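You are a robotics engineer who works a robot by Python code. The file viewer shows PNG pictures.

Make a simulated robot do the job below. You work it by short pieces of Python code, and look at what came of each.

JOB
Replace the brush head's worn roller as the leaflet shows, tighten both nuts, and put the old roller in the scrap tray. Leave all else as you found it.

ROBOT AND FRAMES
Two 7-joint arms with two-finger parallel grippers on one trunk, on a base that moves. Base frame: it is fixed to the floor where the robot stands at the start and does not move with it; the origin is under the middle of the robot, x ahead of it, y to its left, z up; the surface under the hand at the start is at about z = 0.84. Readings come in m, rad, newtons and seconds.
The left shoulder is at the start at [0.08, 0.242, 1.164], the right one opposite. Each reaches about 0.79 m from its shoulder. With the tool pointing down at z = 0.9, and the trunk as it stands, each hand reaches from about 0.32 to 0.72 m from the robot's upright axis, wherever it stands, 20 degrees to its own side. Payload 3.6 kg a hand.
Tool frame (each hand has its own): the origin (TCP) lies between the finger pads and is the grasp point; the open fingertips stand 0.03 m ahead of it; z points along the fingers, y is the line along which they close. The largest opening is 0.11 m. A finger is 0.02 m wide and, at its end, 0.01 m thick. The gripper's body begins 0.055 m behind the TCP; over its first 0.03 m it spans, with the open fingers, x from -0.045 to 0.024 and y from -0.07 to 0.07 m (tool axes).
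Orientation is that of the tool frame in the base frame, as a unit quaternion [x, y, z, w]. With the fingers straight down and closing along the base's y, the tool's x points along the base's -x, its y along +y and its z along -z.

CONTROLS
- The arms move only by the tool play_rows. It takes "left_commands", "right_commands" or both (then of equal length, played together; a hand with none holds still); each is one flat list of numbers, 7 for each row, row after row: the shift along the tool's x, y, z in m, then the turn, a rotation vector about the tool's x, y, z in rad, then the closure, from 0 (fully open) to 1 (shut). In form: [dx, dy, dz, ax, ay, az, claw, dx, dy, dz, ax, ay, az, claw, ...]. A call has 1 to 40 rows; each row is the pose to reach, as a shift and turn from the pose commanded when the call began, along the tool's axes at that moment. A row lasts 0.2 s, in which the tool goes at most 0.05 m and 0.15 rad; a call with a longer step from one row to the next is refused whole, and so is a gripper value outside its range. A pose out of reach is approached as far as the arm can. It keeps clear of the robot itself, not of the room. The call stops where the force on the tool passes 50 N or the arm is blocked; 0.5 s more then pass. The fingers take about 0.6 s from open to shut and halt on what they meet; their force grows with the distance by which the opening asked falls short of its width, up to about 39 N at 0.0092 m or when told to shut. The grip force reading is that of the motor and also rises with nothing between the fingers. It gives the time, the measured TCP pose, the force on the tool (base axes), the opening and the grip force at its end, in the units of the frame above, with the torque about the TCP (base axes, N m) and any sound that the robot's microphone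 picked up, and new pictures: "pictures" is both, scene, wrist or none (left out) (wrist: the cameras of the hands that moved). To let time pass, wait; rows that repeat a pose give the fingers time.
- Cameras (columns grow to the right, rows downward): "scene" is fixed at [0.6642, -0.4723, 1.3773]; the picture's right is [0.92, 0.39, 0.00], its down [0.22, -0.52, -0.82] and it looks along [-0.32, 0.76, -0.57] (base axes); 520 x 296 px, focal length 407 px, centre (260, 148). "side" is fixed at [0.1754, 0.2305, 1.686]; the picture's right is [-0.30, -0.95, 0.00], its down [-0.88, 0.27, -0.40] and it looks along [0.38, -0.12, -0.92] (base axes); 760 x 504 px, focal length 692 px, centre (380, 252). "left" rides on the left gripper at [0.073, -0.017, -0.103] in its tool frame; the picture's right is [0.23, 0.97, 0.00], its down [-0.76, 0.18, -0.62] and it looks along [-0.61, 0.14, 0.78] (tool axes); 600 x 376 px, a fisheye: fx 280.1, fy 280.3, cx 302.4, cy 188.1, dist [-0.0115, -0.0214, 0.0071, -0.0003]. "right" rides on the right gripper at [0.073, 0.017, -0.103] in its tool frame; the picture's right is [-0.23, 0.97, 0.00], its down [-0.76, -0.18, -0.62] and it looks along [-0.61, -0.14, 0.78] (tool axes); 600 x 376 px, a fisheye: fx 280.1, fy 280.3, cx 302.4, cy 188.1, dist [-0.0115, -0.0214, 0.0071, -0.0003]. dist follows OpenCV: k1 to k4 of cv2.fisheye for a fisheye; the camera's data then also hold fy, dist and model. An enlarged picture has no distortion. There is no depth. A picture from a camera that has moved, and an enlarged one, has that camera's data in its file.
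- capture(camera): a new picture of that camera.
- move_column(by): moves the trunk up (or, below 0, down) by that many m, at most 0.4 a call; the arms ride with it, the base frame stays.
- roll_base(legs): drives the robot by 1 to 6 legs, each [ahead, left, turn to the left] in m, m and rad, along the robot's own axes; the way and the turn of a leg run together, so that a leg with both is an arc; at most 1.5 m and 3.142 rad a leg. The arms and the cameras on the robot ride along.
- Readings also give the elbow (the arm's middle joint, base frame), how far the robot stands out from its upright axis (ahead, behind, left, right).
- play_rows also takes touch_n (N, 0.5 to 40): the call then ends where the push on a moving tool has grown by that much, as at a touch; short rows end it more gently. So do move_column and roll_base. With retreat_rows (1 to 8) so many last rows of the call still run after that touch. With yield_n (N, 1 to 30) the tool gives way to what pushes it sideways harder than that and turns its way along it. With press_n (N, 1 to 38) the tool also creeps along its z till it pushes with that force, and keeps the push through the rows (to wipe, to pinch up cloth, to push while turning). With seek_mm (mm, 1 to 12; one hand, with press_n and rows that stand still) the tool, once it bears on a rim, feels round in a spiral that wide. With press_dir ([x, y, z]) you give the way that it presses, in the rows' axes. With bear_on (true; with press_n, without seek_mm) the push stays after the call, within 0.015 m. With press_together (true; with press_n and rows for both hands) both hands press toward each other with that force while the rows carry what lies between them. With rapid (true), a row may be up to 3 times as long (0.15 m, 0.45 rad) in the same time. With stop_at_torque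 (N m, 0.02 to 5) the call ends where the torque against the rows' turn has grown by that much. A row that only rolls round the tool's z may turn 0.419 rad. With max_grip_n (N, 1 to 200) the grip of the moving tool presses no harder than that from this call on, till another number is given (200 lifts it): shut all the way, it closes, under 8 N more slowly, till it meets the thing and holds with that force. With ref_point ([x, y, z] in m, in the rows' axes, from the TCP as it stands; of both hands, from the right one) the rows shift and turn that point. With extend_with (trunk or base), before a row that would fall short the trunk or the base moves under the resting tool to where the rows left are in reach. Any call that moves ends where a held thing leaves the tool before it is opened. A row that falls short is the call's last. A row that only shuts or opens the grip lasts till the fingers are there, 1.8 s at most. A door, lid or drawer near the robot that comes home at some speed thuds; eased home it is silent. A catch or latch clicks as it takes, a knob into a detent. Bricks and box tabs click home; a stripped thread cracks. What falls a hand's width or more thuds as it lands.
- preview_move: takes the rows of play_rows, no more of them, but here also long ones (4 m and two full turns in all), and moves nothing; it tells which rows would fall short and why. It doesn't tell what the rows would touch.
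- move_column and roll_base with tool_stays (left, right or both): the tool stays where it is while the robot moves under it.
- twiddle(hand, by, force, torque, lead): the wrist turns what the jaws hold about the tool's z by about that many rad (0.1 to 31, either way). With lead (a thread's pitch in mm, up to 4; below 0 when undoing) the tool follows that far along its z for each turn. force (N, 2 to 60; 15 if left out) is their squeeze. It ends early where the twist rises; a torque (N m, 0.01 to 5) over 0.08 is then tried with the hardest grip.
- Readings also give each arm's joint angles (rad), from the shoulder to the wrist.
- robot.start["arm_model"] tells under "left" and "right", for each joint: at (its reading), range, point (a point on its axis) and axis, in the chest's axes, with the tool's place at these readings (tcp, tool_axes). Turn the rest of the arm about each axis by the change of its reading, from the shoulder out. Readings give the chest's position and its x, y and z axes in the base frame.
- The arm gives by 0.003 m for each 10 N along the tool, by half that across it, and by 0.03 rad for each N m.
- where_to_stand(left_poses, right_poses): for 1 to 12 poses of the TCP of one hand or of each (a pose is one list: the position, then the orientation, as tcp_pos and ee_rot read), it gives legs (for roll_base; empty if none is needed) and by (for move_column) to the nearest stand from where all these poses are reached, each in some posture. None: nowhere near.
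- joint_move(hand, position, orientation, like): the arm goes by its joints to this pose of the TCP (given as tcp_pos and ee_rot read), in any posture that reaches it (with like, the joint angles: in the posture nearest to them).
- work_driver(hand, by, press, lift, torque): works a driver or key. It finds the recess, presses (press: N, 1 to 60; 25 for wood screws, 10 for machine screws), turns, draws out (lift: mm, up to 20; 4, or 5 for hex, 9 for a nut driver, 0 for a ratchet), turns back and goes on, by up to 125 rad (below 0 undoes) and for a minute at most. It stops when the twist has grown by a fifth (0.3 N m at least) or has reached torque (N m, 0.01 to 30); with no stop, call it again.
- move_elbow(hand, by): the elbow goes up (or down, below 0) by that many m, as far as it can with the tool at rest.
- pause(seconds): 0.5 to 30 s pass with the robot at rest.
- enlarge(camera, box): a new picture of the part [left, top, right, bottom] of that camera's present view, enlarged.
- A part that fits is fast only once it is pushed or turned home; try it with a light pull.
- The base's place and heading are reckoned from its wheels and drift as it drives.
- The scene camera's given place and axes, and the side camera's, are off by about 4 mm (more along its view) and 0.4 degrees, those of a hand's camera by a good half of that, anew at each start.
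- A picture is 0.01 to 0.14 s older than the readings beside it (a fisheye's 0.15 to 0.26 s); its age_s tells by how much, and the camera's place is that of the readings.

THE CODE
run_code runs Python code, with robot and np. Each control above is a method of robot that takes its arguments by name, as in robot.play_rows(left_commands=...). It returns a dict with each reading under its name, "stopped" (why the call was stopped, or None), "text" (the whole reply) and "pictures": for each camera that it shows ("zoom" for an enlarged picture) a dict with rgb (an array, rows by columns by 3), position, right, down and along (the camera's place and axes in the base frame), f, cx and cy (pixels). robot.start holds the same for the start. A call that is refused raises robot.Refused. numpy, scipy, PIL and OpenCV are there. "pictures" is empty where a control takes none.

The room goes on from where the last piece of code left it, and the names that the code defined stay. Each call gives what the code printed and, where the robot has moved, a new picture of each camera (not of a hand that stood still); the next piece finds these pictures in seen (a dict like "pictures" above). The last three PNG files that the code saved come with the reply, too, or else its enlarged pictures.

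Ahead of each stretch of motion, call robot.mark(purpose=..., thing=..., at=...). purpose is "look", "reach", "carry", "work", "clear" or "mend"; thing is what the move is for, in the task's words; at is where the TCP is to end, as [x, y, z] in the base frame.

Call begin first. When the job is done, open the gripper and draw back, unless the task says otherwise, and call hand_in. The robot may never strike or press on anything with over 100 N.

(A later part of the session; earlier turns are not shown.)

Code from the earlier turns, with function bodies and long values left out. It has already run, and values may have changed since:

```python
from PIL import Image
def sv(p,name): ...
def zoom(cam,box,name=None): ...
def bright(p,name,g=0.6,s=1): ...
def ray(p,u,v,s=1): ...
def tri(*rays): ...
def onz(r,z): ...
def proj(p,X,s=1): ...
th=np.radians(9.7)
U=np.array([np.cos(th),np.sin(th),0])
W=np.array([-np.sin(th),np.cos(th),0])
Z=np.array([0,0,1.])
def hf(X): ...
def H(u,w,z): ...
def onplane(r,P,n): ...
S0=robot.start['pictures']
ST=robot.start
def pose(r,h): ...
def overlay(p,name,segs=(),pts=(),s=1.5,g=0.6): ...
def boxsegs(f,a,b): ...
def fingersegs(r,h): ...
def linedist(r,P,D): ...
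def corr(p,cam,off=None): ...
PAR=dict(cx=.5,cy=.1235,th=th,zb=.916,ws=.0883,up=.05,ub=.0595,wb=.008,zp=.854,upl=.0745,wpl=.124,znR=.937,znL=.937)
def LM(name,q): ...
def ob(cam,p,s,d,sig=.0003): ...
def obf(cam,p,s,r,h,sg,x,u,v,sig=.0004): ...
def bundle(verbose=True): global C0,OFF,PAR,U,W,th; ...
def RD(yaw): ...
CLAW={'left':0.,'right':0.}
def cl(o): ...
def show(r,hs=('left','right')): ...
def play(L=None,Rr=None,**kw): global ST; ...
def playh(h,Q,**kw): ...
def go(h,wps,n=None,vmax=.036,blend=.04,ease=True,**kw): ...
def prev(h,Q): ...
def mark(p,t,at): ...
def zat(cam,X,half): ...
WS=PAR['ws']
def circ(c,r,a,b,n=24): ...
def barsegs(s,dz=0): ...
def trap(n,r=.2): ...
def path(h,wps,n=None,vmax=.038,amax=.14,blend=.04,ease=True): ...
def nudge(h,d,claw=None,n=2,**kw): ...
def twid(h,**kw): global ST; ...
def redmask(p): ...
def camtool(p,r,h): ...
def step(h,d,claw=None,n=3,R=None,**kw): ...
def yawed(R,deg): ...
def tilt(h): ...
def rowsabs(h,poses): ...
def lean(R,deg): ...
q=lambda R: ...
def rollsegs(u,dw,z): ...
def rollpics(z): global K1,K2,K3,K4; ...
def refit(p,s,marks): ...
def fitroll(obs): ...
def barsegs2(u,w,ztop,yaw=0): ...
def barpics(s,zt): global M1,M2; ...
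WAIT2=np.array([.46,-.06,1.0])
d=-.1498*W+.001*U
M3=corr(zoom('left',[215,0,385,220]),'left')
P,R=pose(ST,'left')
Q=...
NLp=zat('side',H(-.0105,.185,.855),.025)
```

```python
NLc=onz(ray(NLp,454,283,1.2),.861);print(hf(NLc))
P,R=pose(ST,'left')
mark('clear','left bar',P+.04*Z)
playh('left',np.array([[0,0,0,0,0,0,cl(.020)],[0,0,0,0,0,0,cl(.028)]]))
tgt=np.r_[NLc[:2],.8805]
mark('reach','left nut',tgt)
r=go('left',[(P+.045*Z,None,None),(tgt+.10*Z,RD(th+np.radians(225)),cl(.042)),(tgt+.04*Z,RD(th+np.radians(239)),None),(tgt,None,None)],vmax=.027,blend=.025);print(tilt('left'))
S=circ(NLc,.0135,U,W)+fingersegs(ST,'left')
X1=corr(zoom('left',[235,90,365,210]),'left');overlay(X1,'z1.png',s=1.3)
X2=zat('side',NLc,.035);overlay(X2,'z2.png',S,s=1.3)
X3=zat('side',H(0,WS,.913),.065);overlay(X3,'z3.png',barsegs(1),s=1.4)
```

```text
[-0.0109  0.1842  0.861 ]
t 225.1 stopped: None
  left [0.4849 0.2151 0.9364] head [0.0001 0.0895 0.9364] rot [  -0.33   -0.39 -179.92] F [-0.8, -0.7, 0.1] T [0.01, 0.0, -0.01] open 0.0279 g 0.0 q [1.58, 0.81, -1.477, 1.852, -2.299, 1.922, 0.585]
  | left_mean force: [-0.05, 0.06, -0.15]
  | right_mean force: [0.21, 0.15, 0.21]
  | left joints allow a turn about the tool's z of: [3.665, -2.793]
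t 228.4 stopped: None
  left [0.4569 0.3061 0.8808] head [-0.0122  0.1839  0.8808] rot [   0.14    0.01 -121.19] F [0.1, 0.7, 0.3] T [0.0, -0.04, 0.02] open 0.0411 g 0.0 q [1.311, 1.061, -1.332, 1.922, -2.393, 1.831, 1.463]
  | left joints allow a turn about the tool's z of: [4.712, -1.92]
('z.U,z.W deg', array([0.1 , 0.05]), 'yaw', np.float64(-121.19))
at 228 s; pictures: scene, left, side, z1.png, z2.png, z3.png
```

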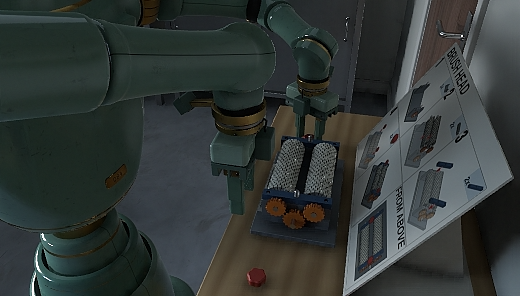

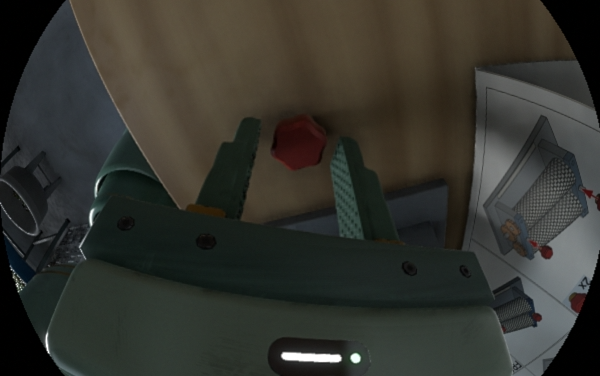

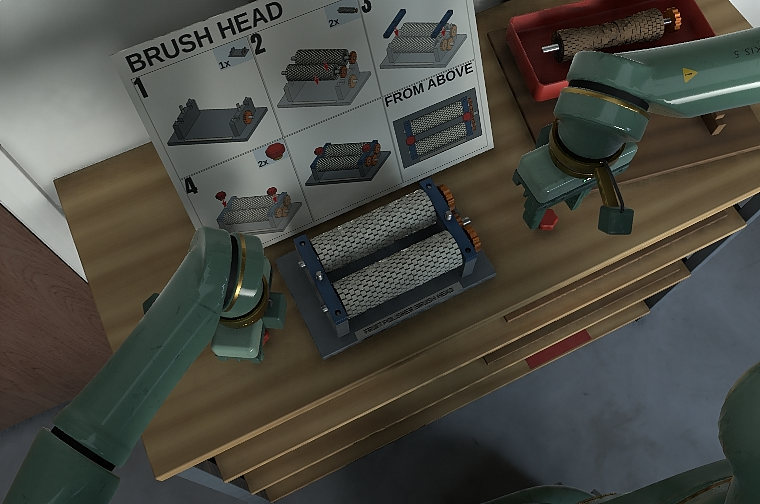

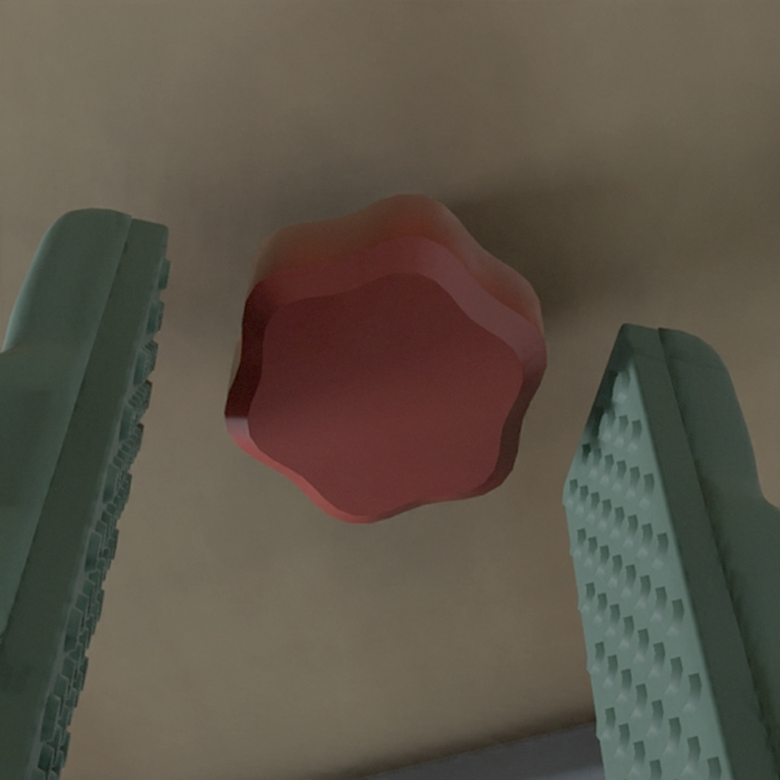

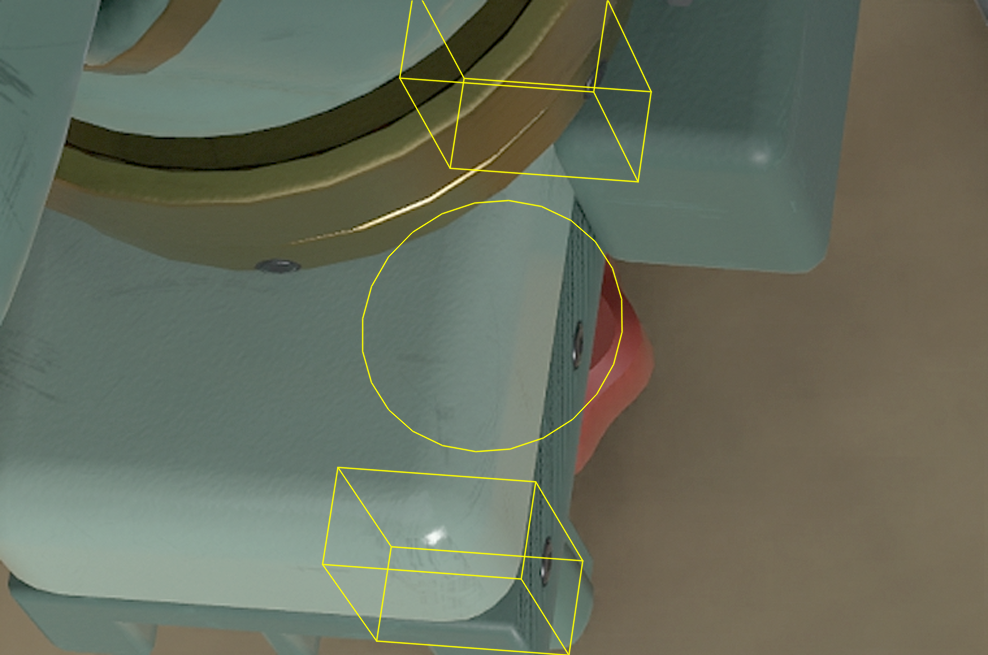

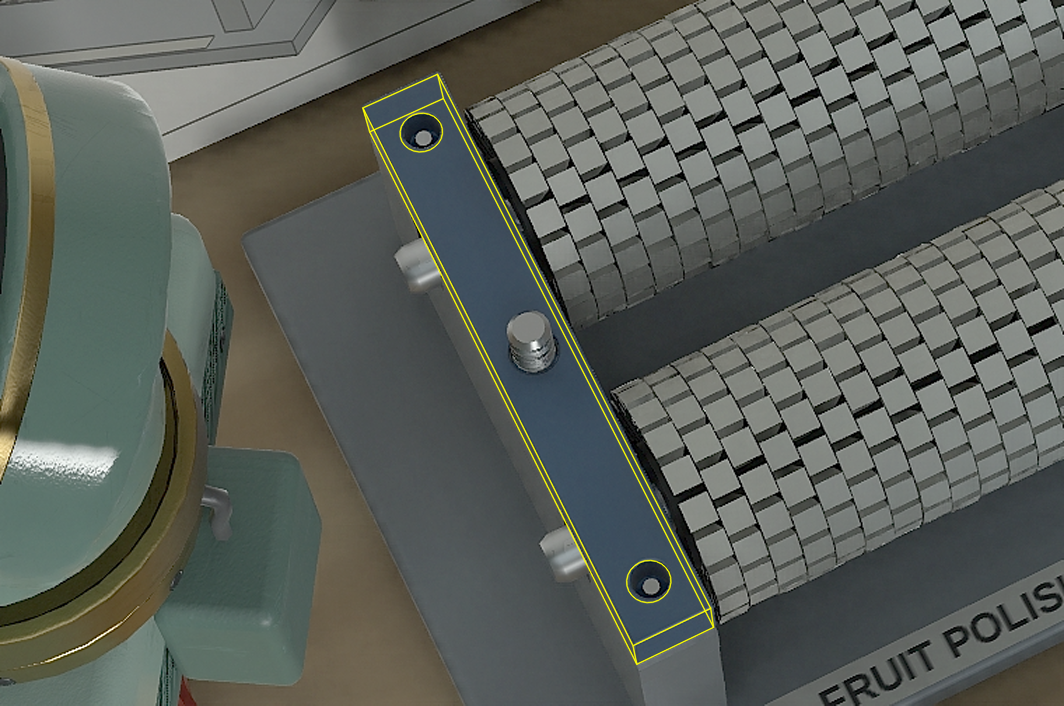

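```python
def toolcam(p,h):
    """the picture with its camera given in the tool frame (free of reading noise)"""
    P,R=pose(robot.start,h);c=corr(S0[h],h);q=dict(p)
    q['position']=(c['position']-P)@R
    for k in('right','down','along'): q[k]=c[k]@R
    return q
nt=onz(ray(toolcam(X1,'left'),386,393,1.3),.0197);print('nut in tool',nt)
dx=np.clip(nt[:2],-.0015,.0015)
r=playh('left',np.array([[*dx,0,0,0,0,cl(.036)],[*dx,0,0,0,0,cl(.031)],[*dx,0,0,0,0,1.]]),max_grip_n=22)
P,R=pose(ST,'left')
tgt=H(0,WS-.0002,.970)
mark('carry','left nut',H(0,WS,.959))
Rn=yawed(R,58)
Q=path('left',[(P+.04*Z,None,None),(P+.11*Z,yawed(R,22),None),(tgt+.025*Z,Rn,None),(tgt,None,None)],vmax=.026,blend=.025)
prev('left',Q);playh('left',Q);print(tilt('left'))
def nutpics(h,s,zt):
    global Y1,Y2,Y3
    c=H(0,s*WS,zt)
    S=circ(c,.0135,U,W)+circ(c-.021*Z,.0075,U,W)+circ(H(0,s*WS,.9132),.0047,U,W)
    Y1=zat('scene',c-.014*Z,.026);overlay(Y1,'z1.png',S,s=2.2)
    Y2=zat('side',c-.01*Z,.028);overlay(Y2,'z2.png',S,s=1.3)
    Y3=corr(zoom(h,[215,30,385,220]),h);overlay(Y3,'z3.png',s=1.5)
    print('side centre',proj(Y2,c,1.3),'scene collar',proj(Y1,c-.021*Z,2.2))
nutpics('left',1,.9503)
```

```text
nut in tool [0.0034 0.0001 0.0197]
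t 229.3 stopped: None
  left [0.4595 0.3074 0.8801] head [-0.0094  0.1848  0.8801] rot [   0.14    0.01 -121.19] F [-0.2, 0.9, 0.1] T [-0.02, 0.0, -0.03] open 0.0294 g 14.1 q [1.312, 1.061, -1.332, 1.913, -2.389, 1.831, 1.454]
  | left_mean force: [-0.13, 0.22, 0.12]
  | right_mean force: [0.17, 0.09, -0.24]
  | left joints allow a turn about the tool's z of: [4.712, -1.92]
every row is in reach
t 232.5 stopped: None
  left [0.4845 0.2129 0.9705] head [-0.0007  0.0874  0.9705] rot [  0.01  -0.12 -63.02] F [0.3, -0.1, -0.3] T [-0.02, 0.0, 0.01] open 0.0293 g 19.1 q [1.433, 0.771, -1.176, 1.866, -2.546, 2.258, 2.428]
  | left joints allow a turn about the tool's z of: [5.76, -0.698]
('z.U,z.W deg', array([ 0.09, -0.07]), 'yaw', np.float64(-63.02))
side centre [478.6765 280.6697] scene collar [562.8018 396.7692]
at 232 s; pictures: scene, left, side, z1.png, z2.png, z3.png
```

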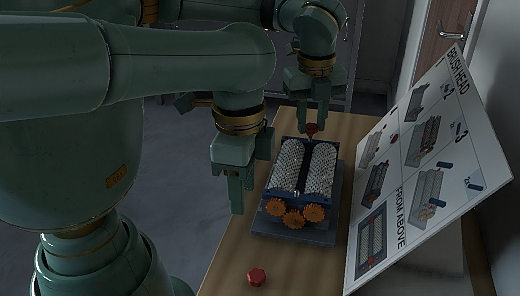

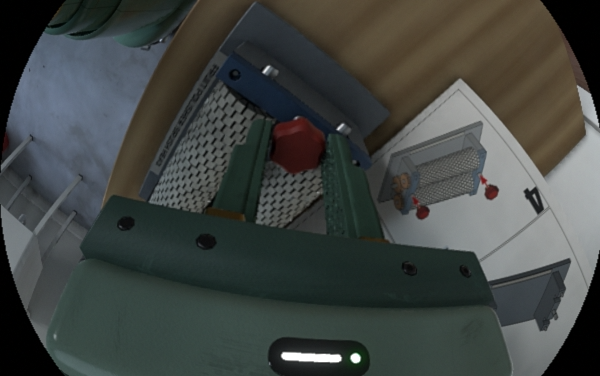

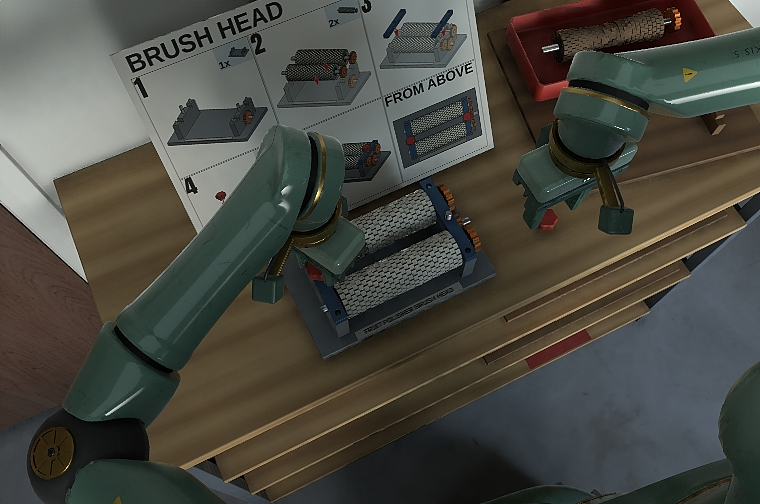

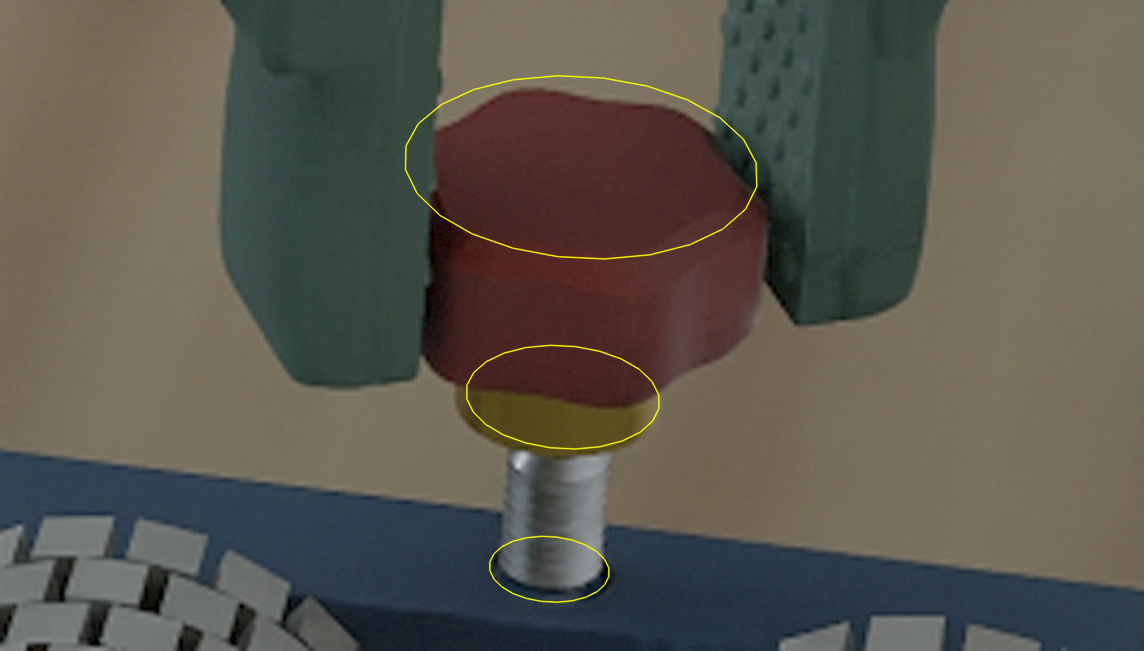

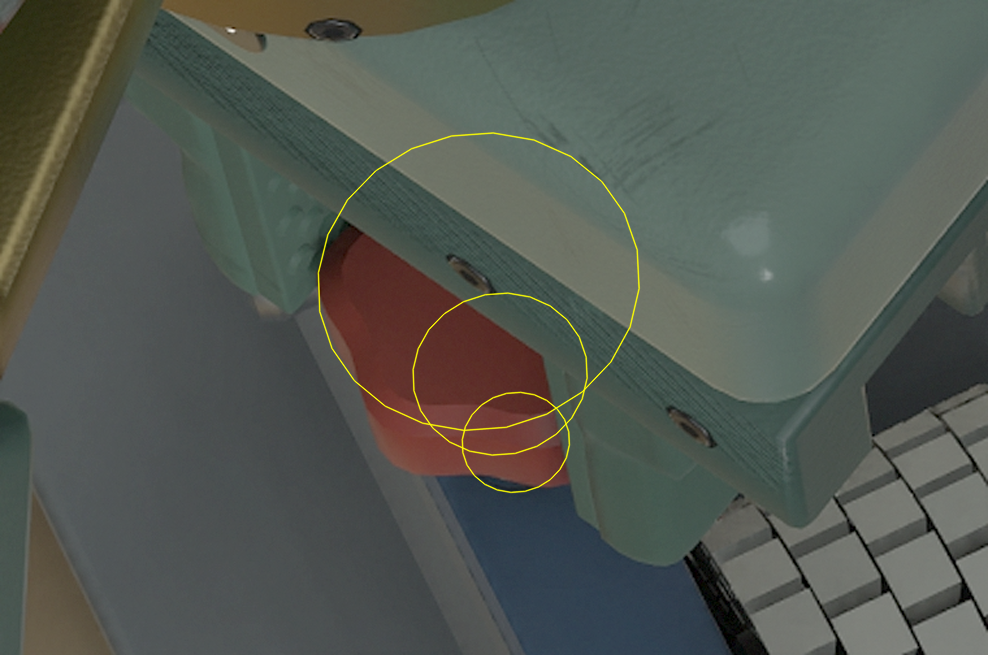

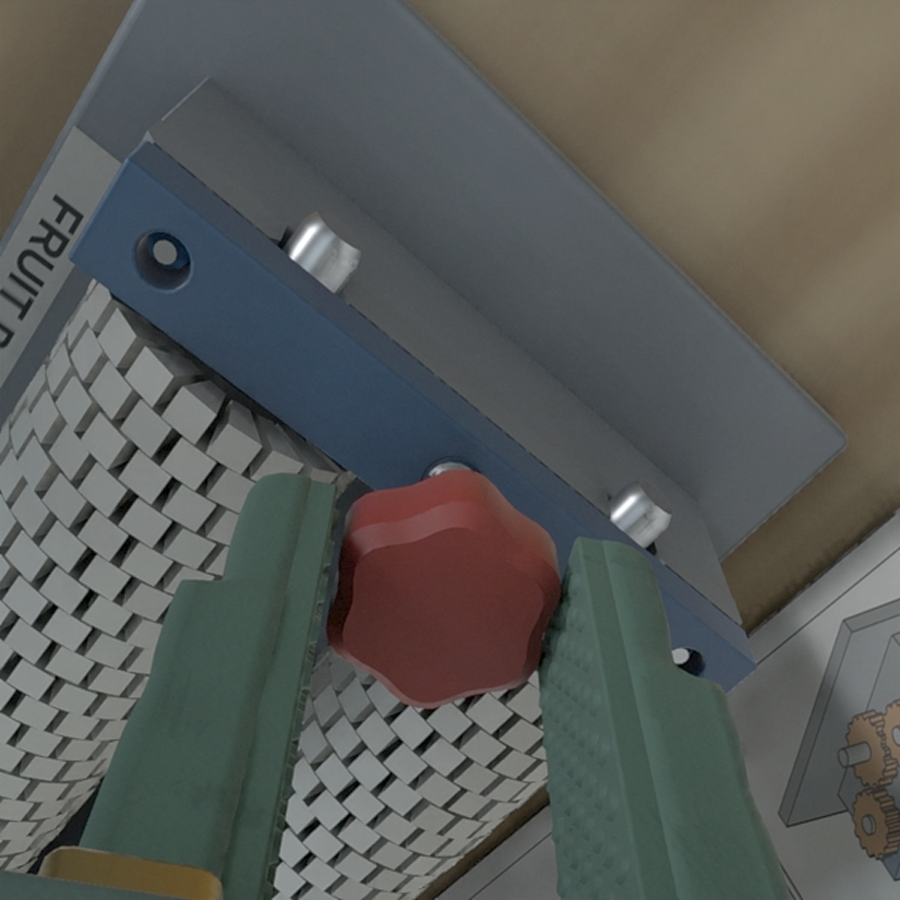

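```python
P,R=pose(ST,'left')
Q=np.array([np.r_[((.0006*U+.001*W)*min(1,b/.001)-Z*b)@R,0,0,0,1.] for b in np.r_[.001,.0025,.004,.006,.008,.0095,.011,.012,.013,.014]])
r=playh('left',Q,touch_n=3.5);print(tilt('left'))
nutpics('left',1,pose(ST,'left')[0][2]-.020)
```

```text
t 235.2 stopped: stopped in row 10 (left hand): the force on the tool changed by as much as was asked; the commanded pose now lies on the row's line, as far along as the tool got
  left [0.4846 0.2145 0.9587] head [-0.0003  0.089   0.9587] rot [  0.01  -0.12 -63.02] F [-1.6, -0.8, 0.8] T [-0.01, 0.03, 0.02] open 0.0293 g 19.2 q [1.405, 0.773, -1.176, 1.862, -2.555, 2.234, 2.433]
  | left joints allow a turn about the tool's z of: [5.76, -0.698]
  | stopped in row 10 (left hand): the force on the tool changed by as much as was asked; the commanded pose now lies on the row's line, as far along as the tool got
('z.U,z.W deg', array([ 0.09, -0.07]), 'yaw', np.float64(-63.02))
side centre [483.6032 284.0176] scene collar [566.2705 400.974 ]
at 235 s; pictures: scene, left, side, z1.png, z2.png, z3.png
```

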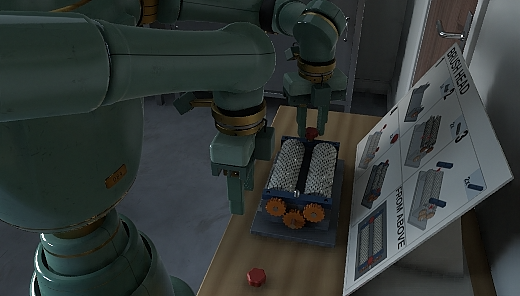

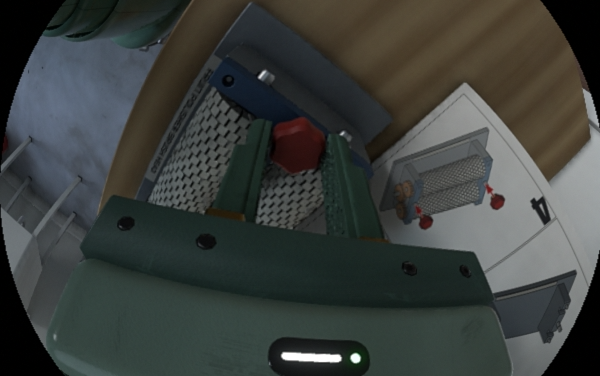

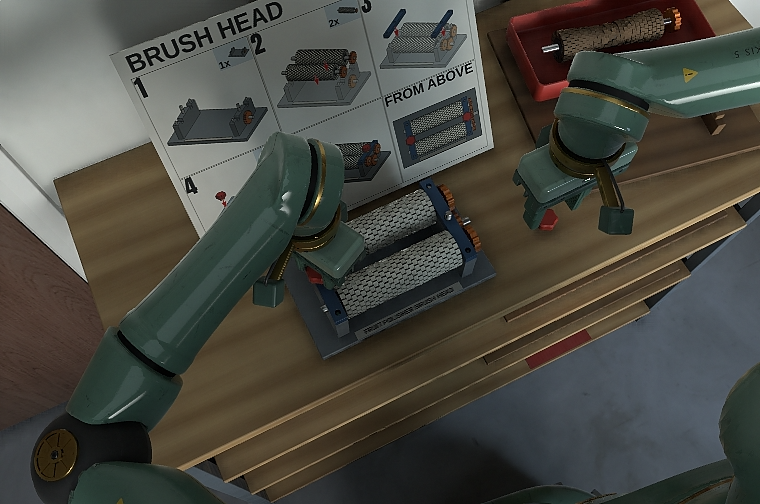

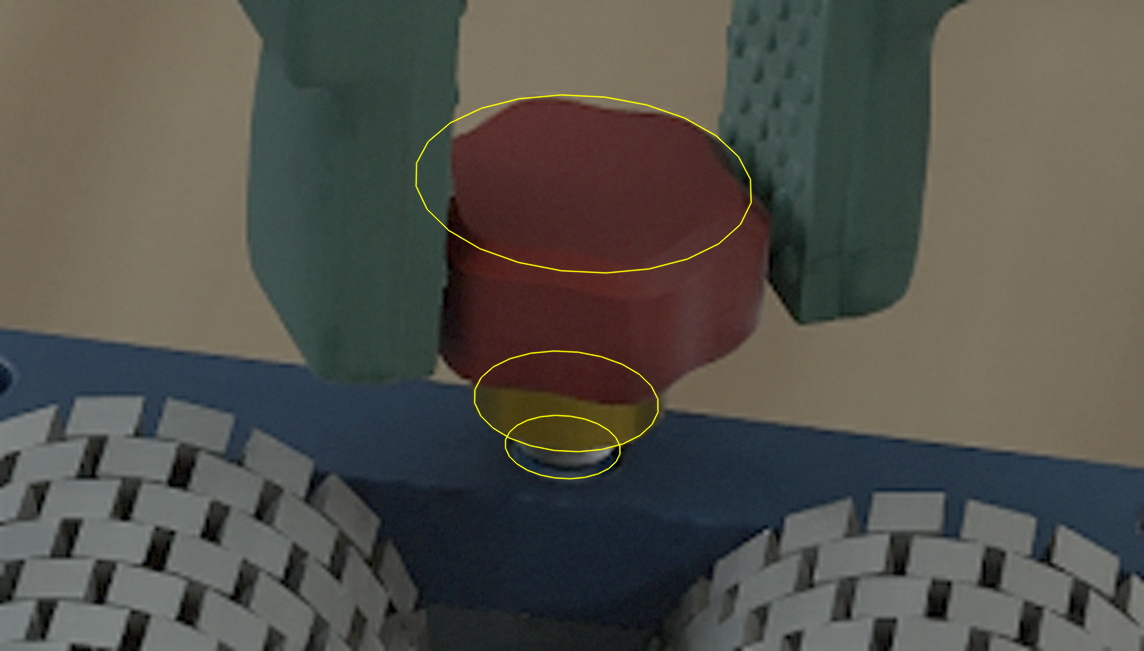

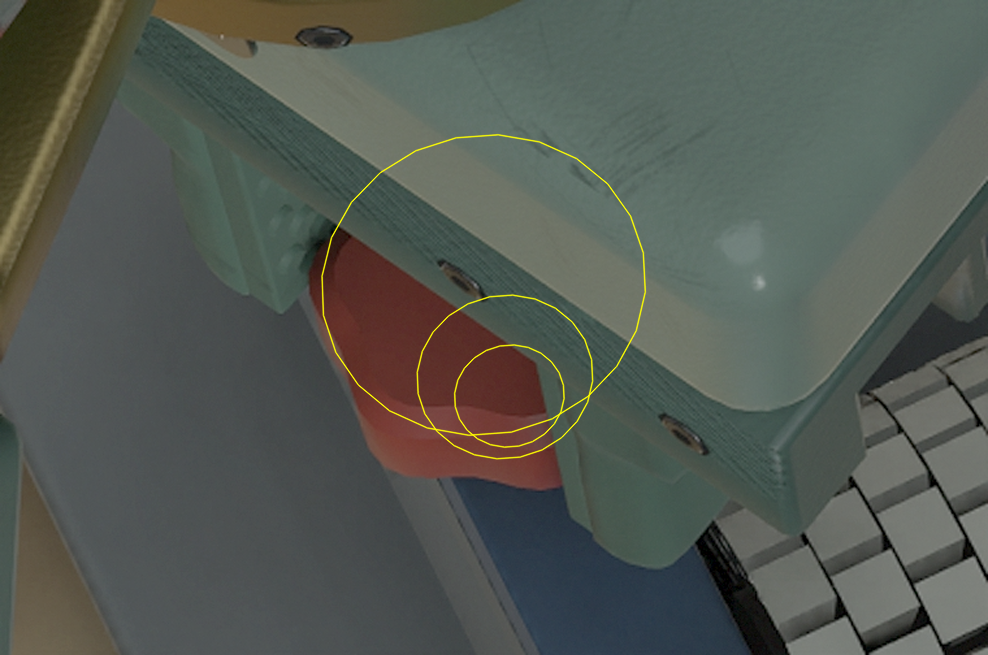

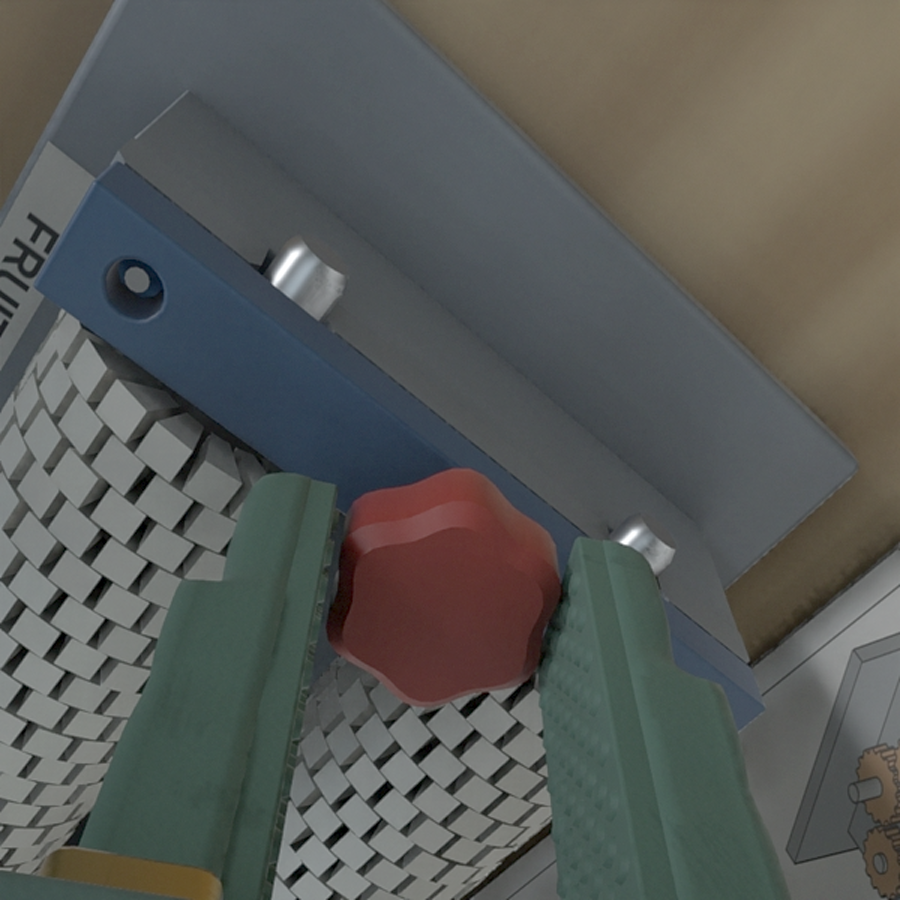

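```python
mark('work','left nut',H(0,WS,.954))
r=twid('left',by=31,force=20,torque=0.5,lead=1.25);print(tilt('left'))
nutpics('left',1,.934)
```

```text
t 298.8 stopped: the twist at the wrist rose to the torque asked for
  left [0.4849 0.2127 0.9554] head [-0.0003  0.0872  0.9554] rot [  0.05  -0.65 159.99] F [0.1, 0.3, 0.6] T [0.02, 0.02, -0.03] open 0.045 g 0.0 q [1.695, 0.81, -1.571, 1.864, -2.218, 1.887, 0.267]
  | left_mean force: [0.25, 0.43, -0.46]
  | right_mean force: [0.17, -0.26, -0.24]
  | fingers rolled: 27.402
  | strokes: 11
  | stopped: the twist at the wrist rose to the torque asked for
('z.U,z.W deg', array([0.12, 0.44]), 'yaw', np.float64(159.99))
side centre [488.6291 285.0877] scene collar [562.5173 398.8025]
at 299 s; pictures: scene, left, side, z1.png, z2.png, z3.png
```

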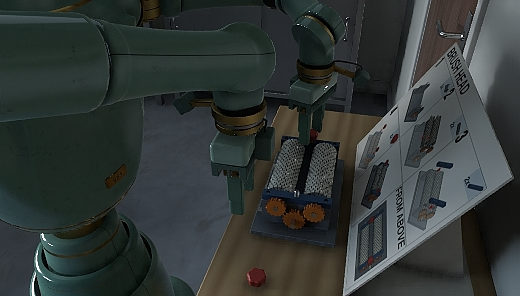

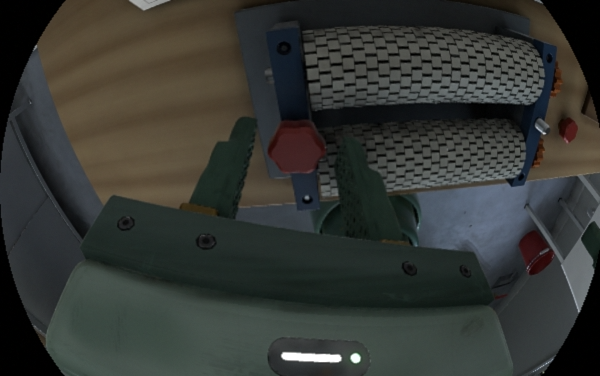

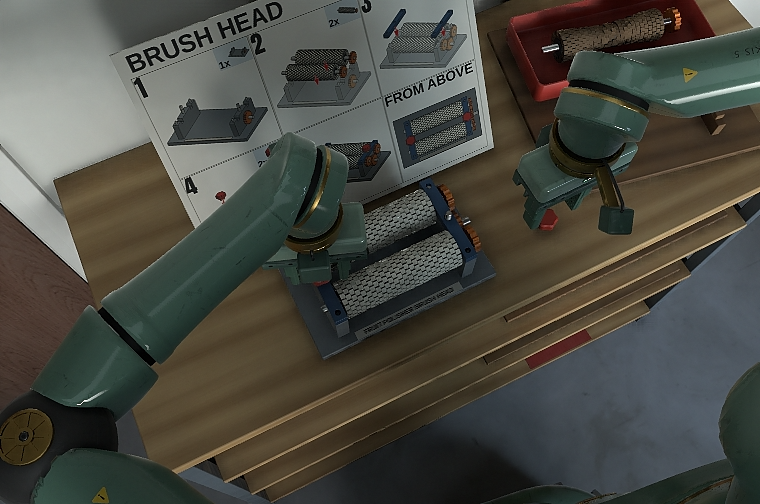

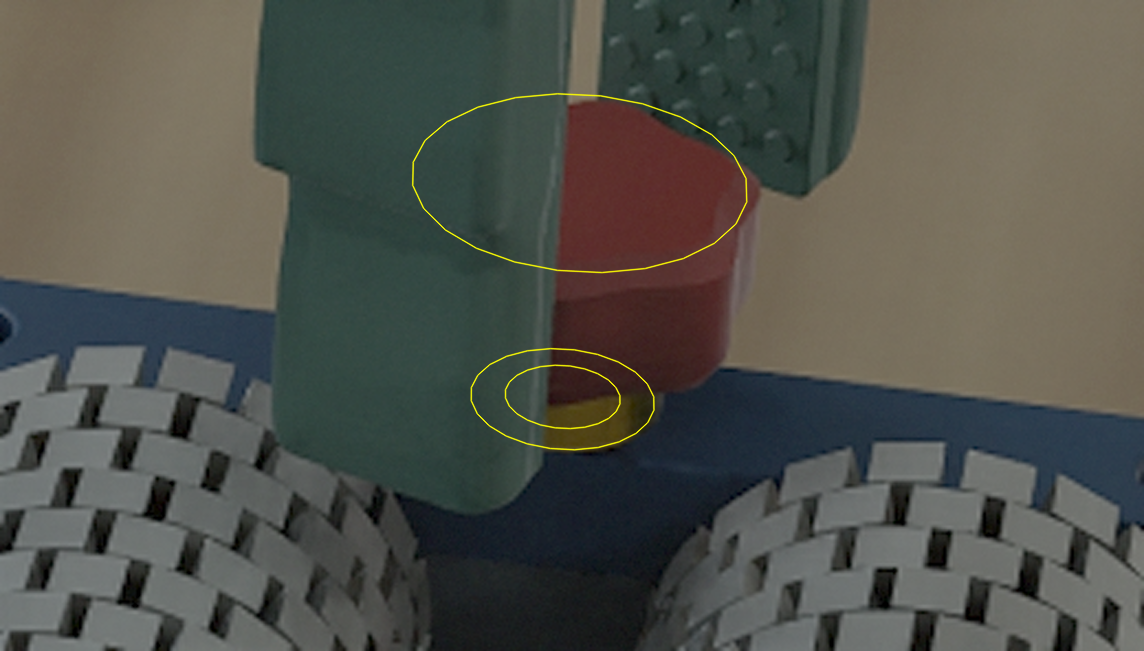

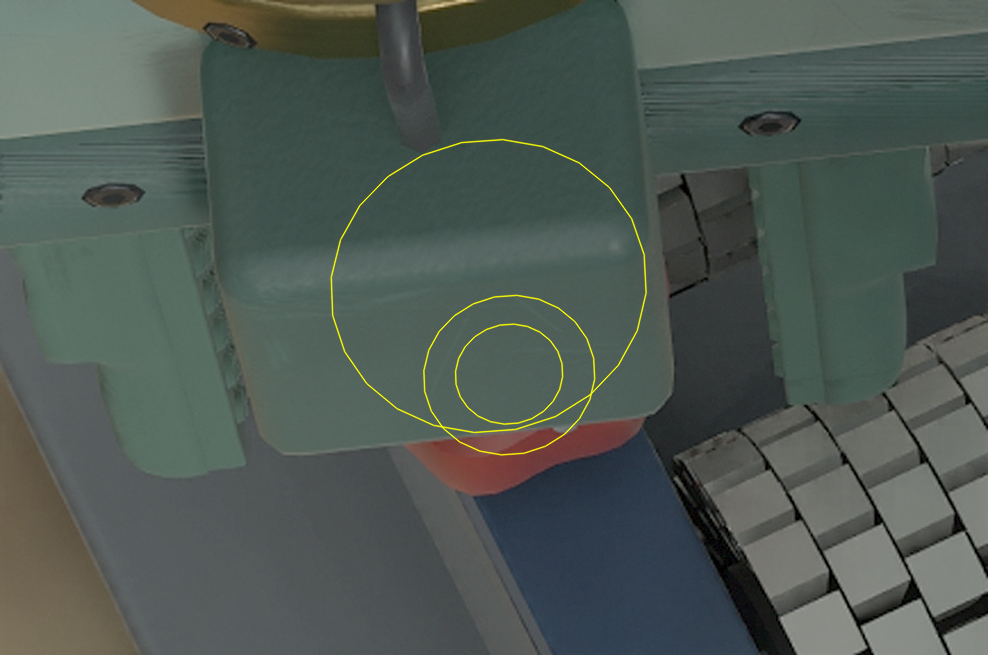

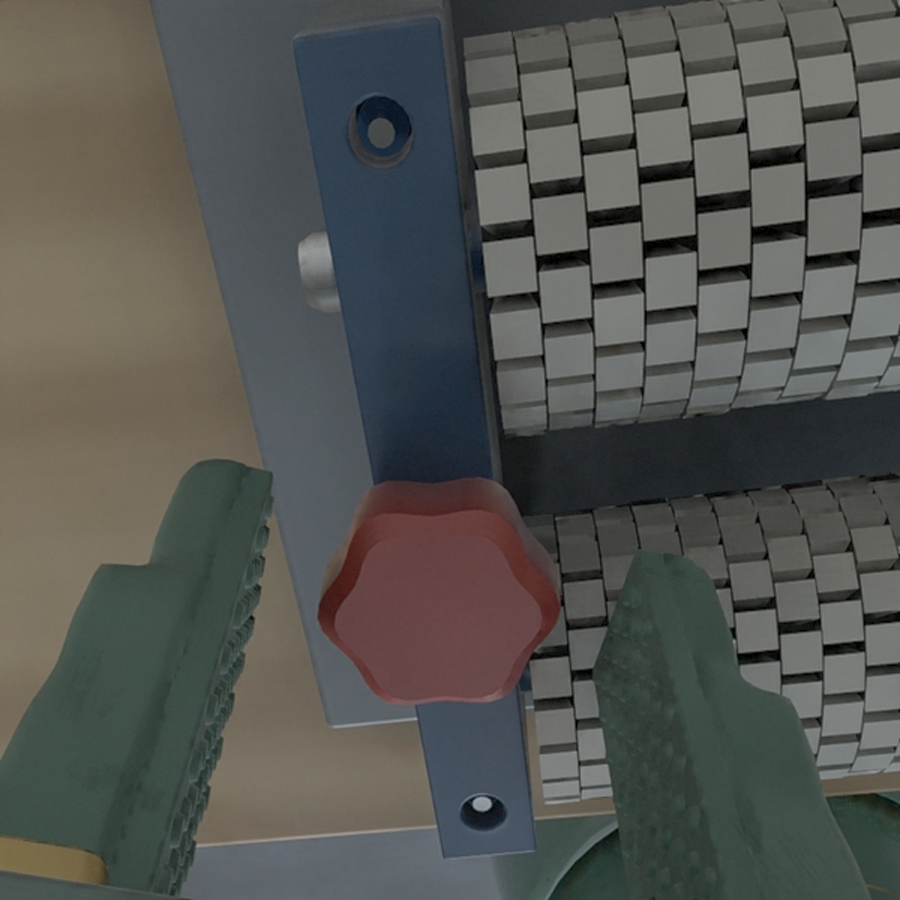

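```python
CLAW['left']=cl(.045)
P,R=pose(ST,'left')
tgt=np.array([.40,.31,1.07])
mark('clear','left nut',tgt)
go('left',[(P+.06*Z,None,None),(tgt,None,cl(.09))],vmax=.03,blend=.03)
Z1=zat('scene',H(-.039,-.222,.855),.022);a=overlay(Z1,None,circ(H(-.0388,-.2219,.861),.0135,U,W),s=1.5)
print(proj(Z1,H(-.0388,-.2219,.861),1.5))
Image.fromarray(a).save('z1.png')
overlay(zat('scene',H(0,WS,.915),.042),'z2.png',barsegs(1)+circ(LM('Lnut',PAR),.0135,U,W),s=2.3)
overlay(zat('side',H(-.039,-.222,.855),.03),'z3.png',circ(H(-.0388,-.2219,.861),.0135,U,W),s=1.2)
```

```text
t 301.2 stopped: None
  left [0.399  0.3103 1.0676] head [-0.0686  0.1978  1.0676] rot [ -0.24  -1.   159.88] F [0.1, -0.6, 0.2] T [0.02, 0.03, 0.0] open 0.0887 g 0.1 q [2.007, 1.208, -1.541, 2.143, -2.119, 2.192, 0.003]
  | left joints allow a turn about the tool's z of: [2.967, -3.316]
[387.0771 180.6422]
at 301 s; pictures: scene, left, side, z1.png, z2.png, z3.png
```

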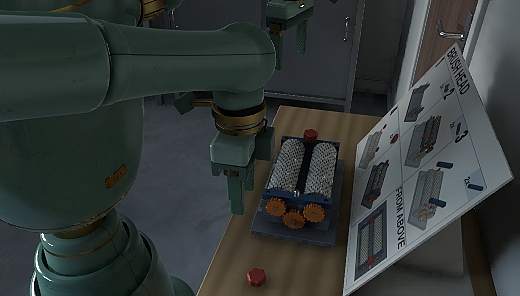

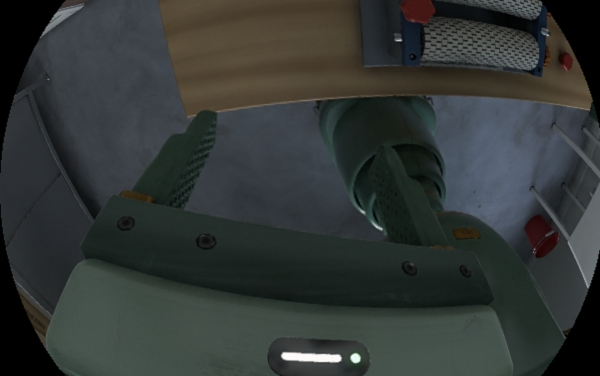

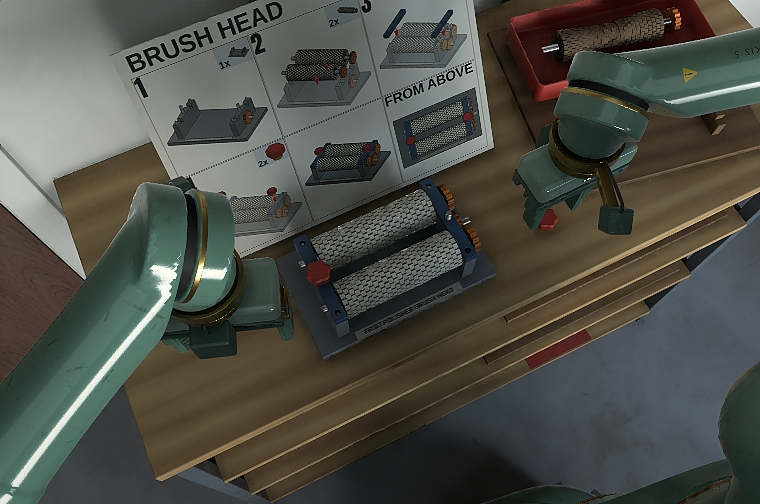

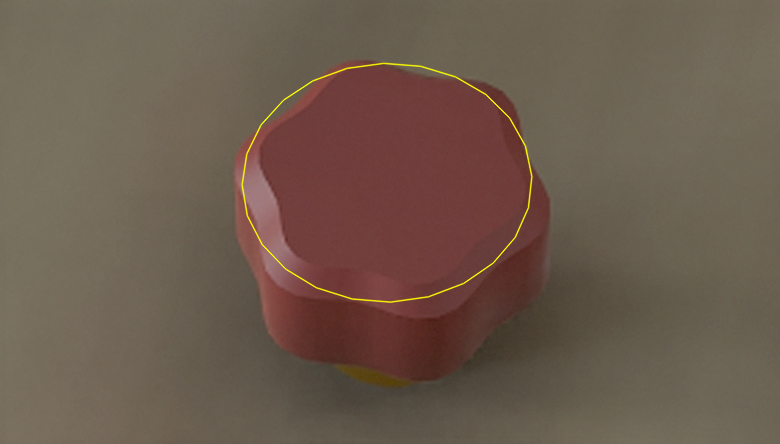

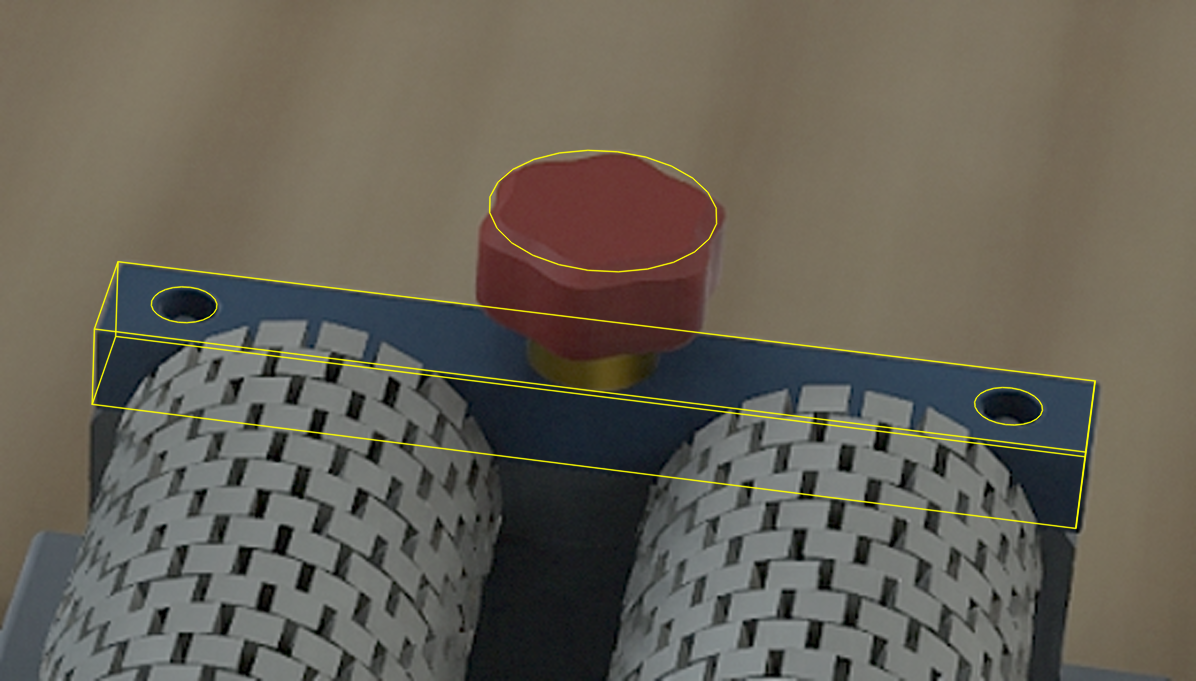

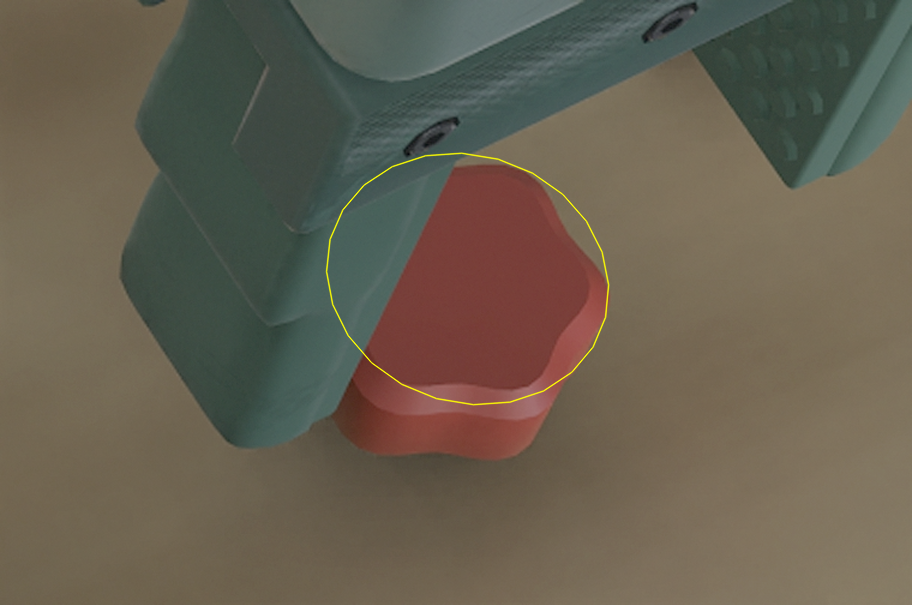

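```python
NRc=onz(ray(Z1,393,172,1.5),.8612);print(hf(NRc))
tgt=np.r_[NRc[:2],.8805]
mark('reach','right nut',tgt)
r=go('right',[(tgt+.055*Z,RD(th),cl(.042)),(tgt,None,None)],vmax=.025,blend=.025);print(tilt('right'))
S=circ(NRc,.0135,U,W)+fingersegs(ST,'right')
X1=corr(zoom('right',[235,90,365,210]),'right');overlay(X1,'z1.png',s=1.3)
X2=zat('side',NRc,.035);overlay(X2,'z2.png',S,s=1.3)
X3=zat('scene',NRc-.005*Z,.026);overlay(X3,'z3.png',S,s=1.8)
```

```text
[-0.0385 -0.2209  0.8612]
t 303.5 stopped: None
  right [ 0.4992 -0.0972  0.8808] head [-0.0383 -0.2207  0.8808] rot [0.11 0.01 0.07] F [0.7, -0.2, 0.4] T [0.01, -0.01, 0.03] open 0.0436 g 0.1 q [1.897, 0.367, -2.082, 1.641, -1.805, 1.307, -2.473]
  | right joints allow a turn about the tool's z of: [5.934, -0.524]
('z.U,z.W deg', array([0.01, 0.11]), 'yaw', np.float64(0.07))
at 304 s; pictures: scene, right, side, z1.png, z2.png, z3.png
```

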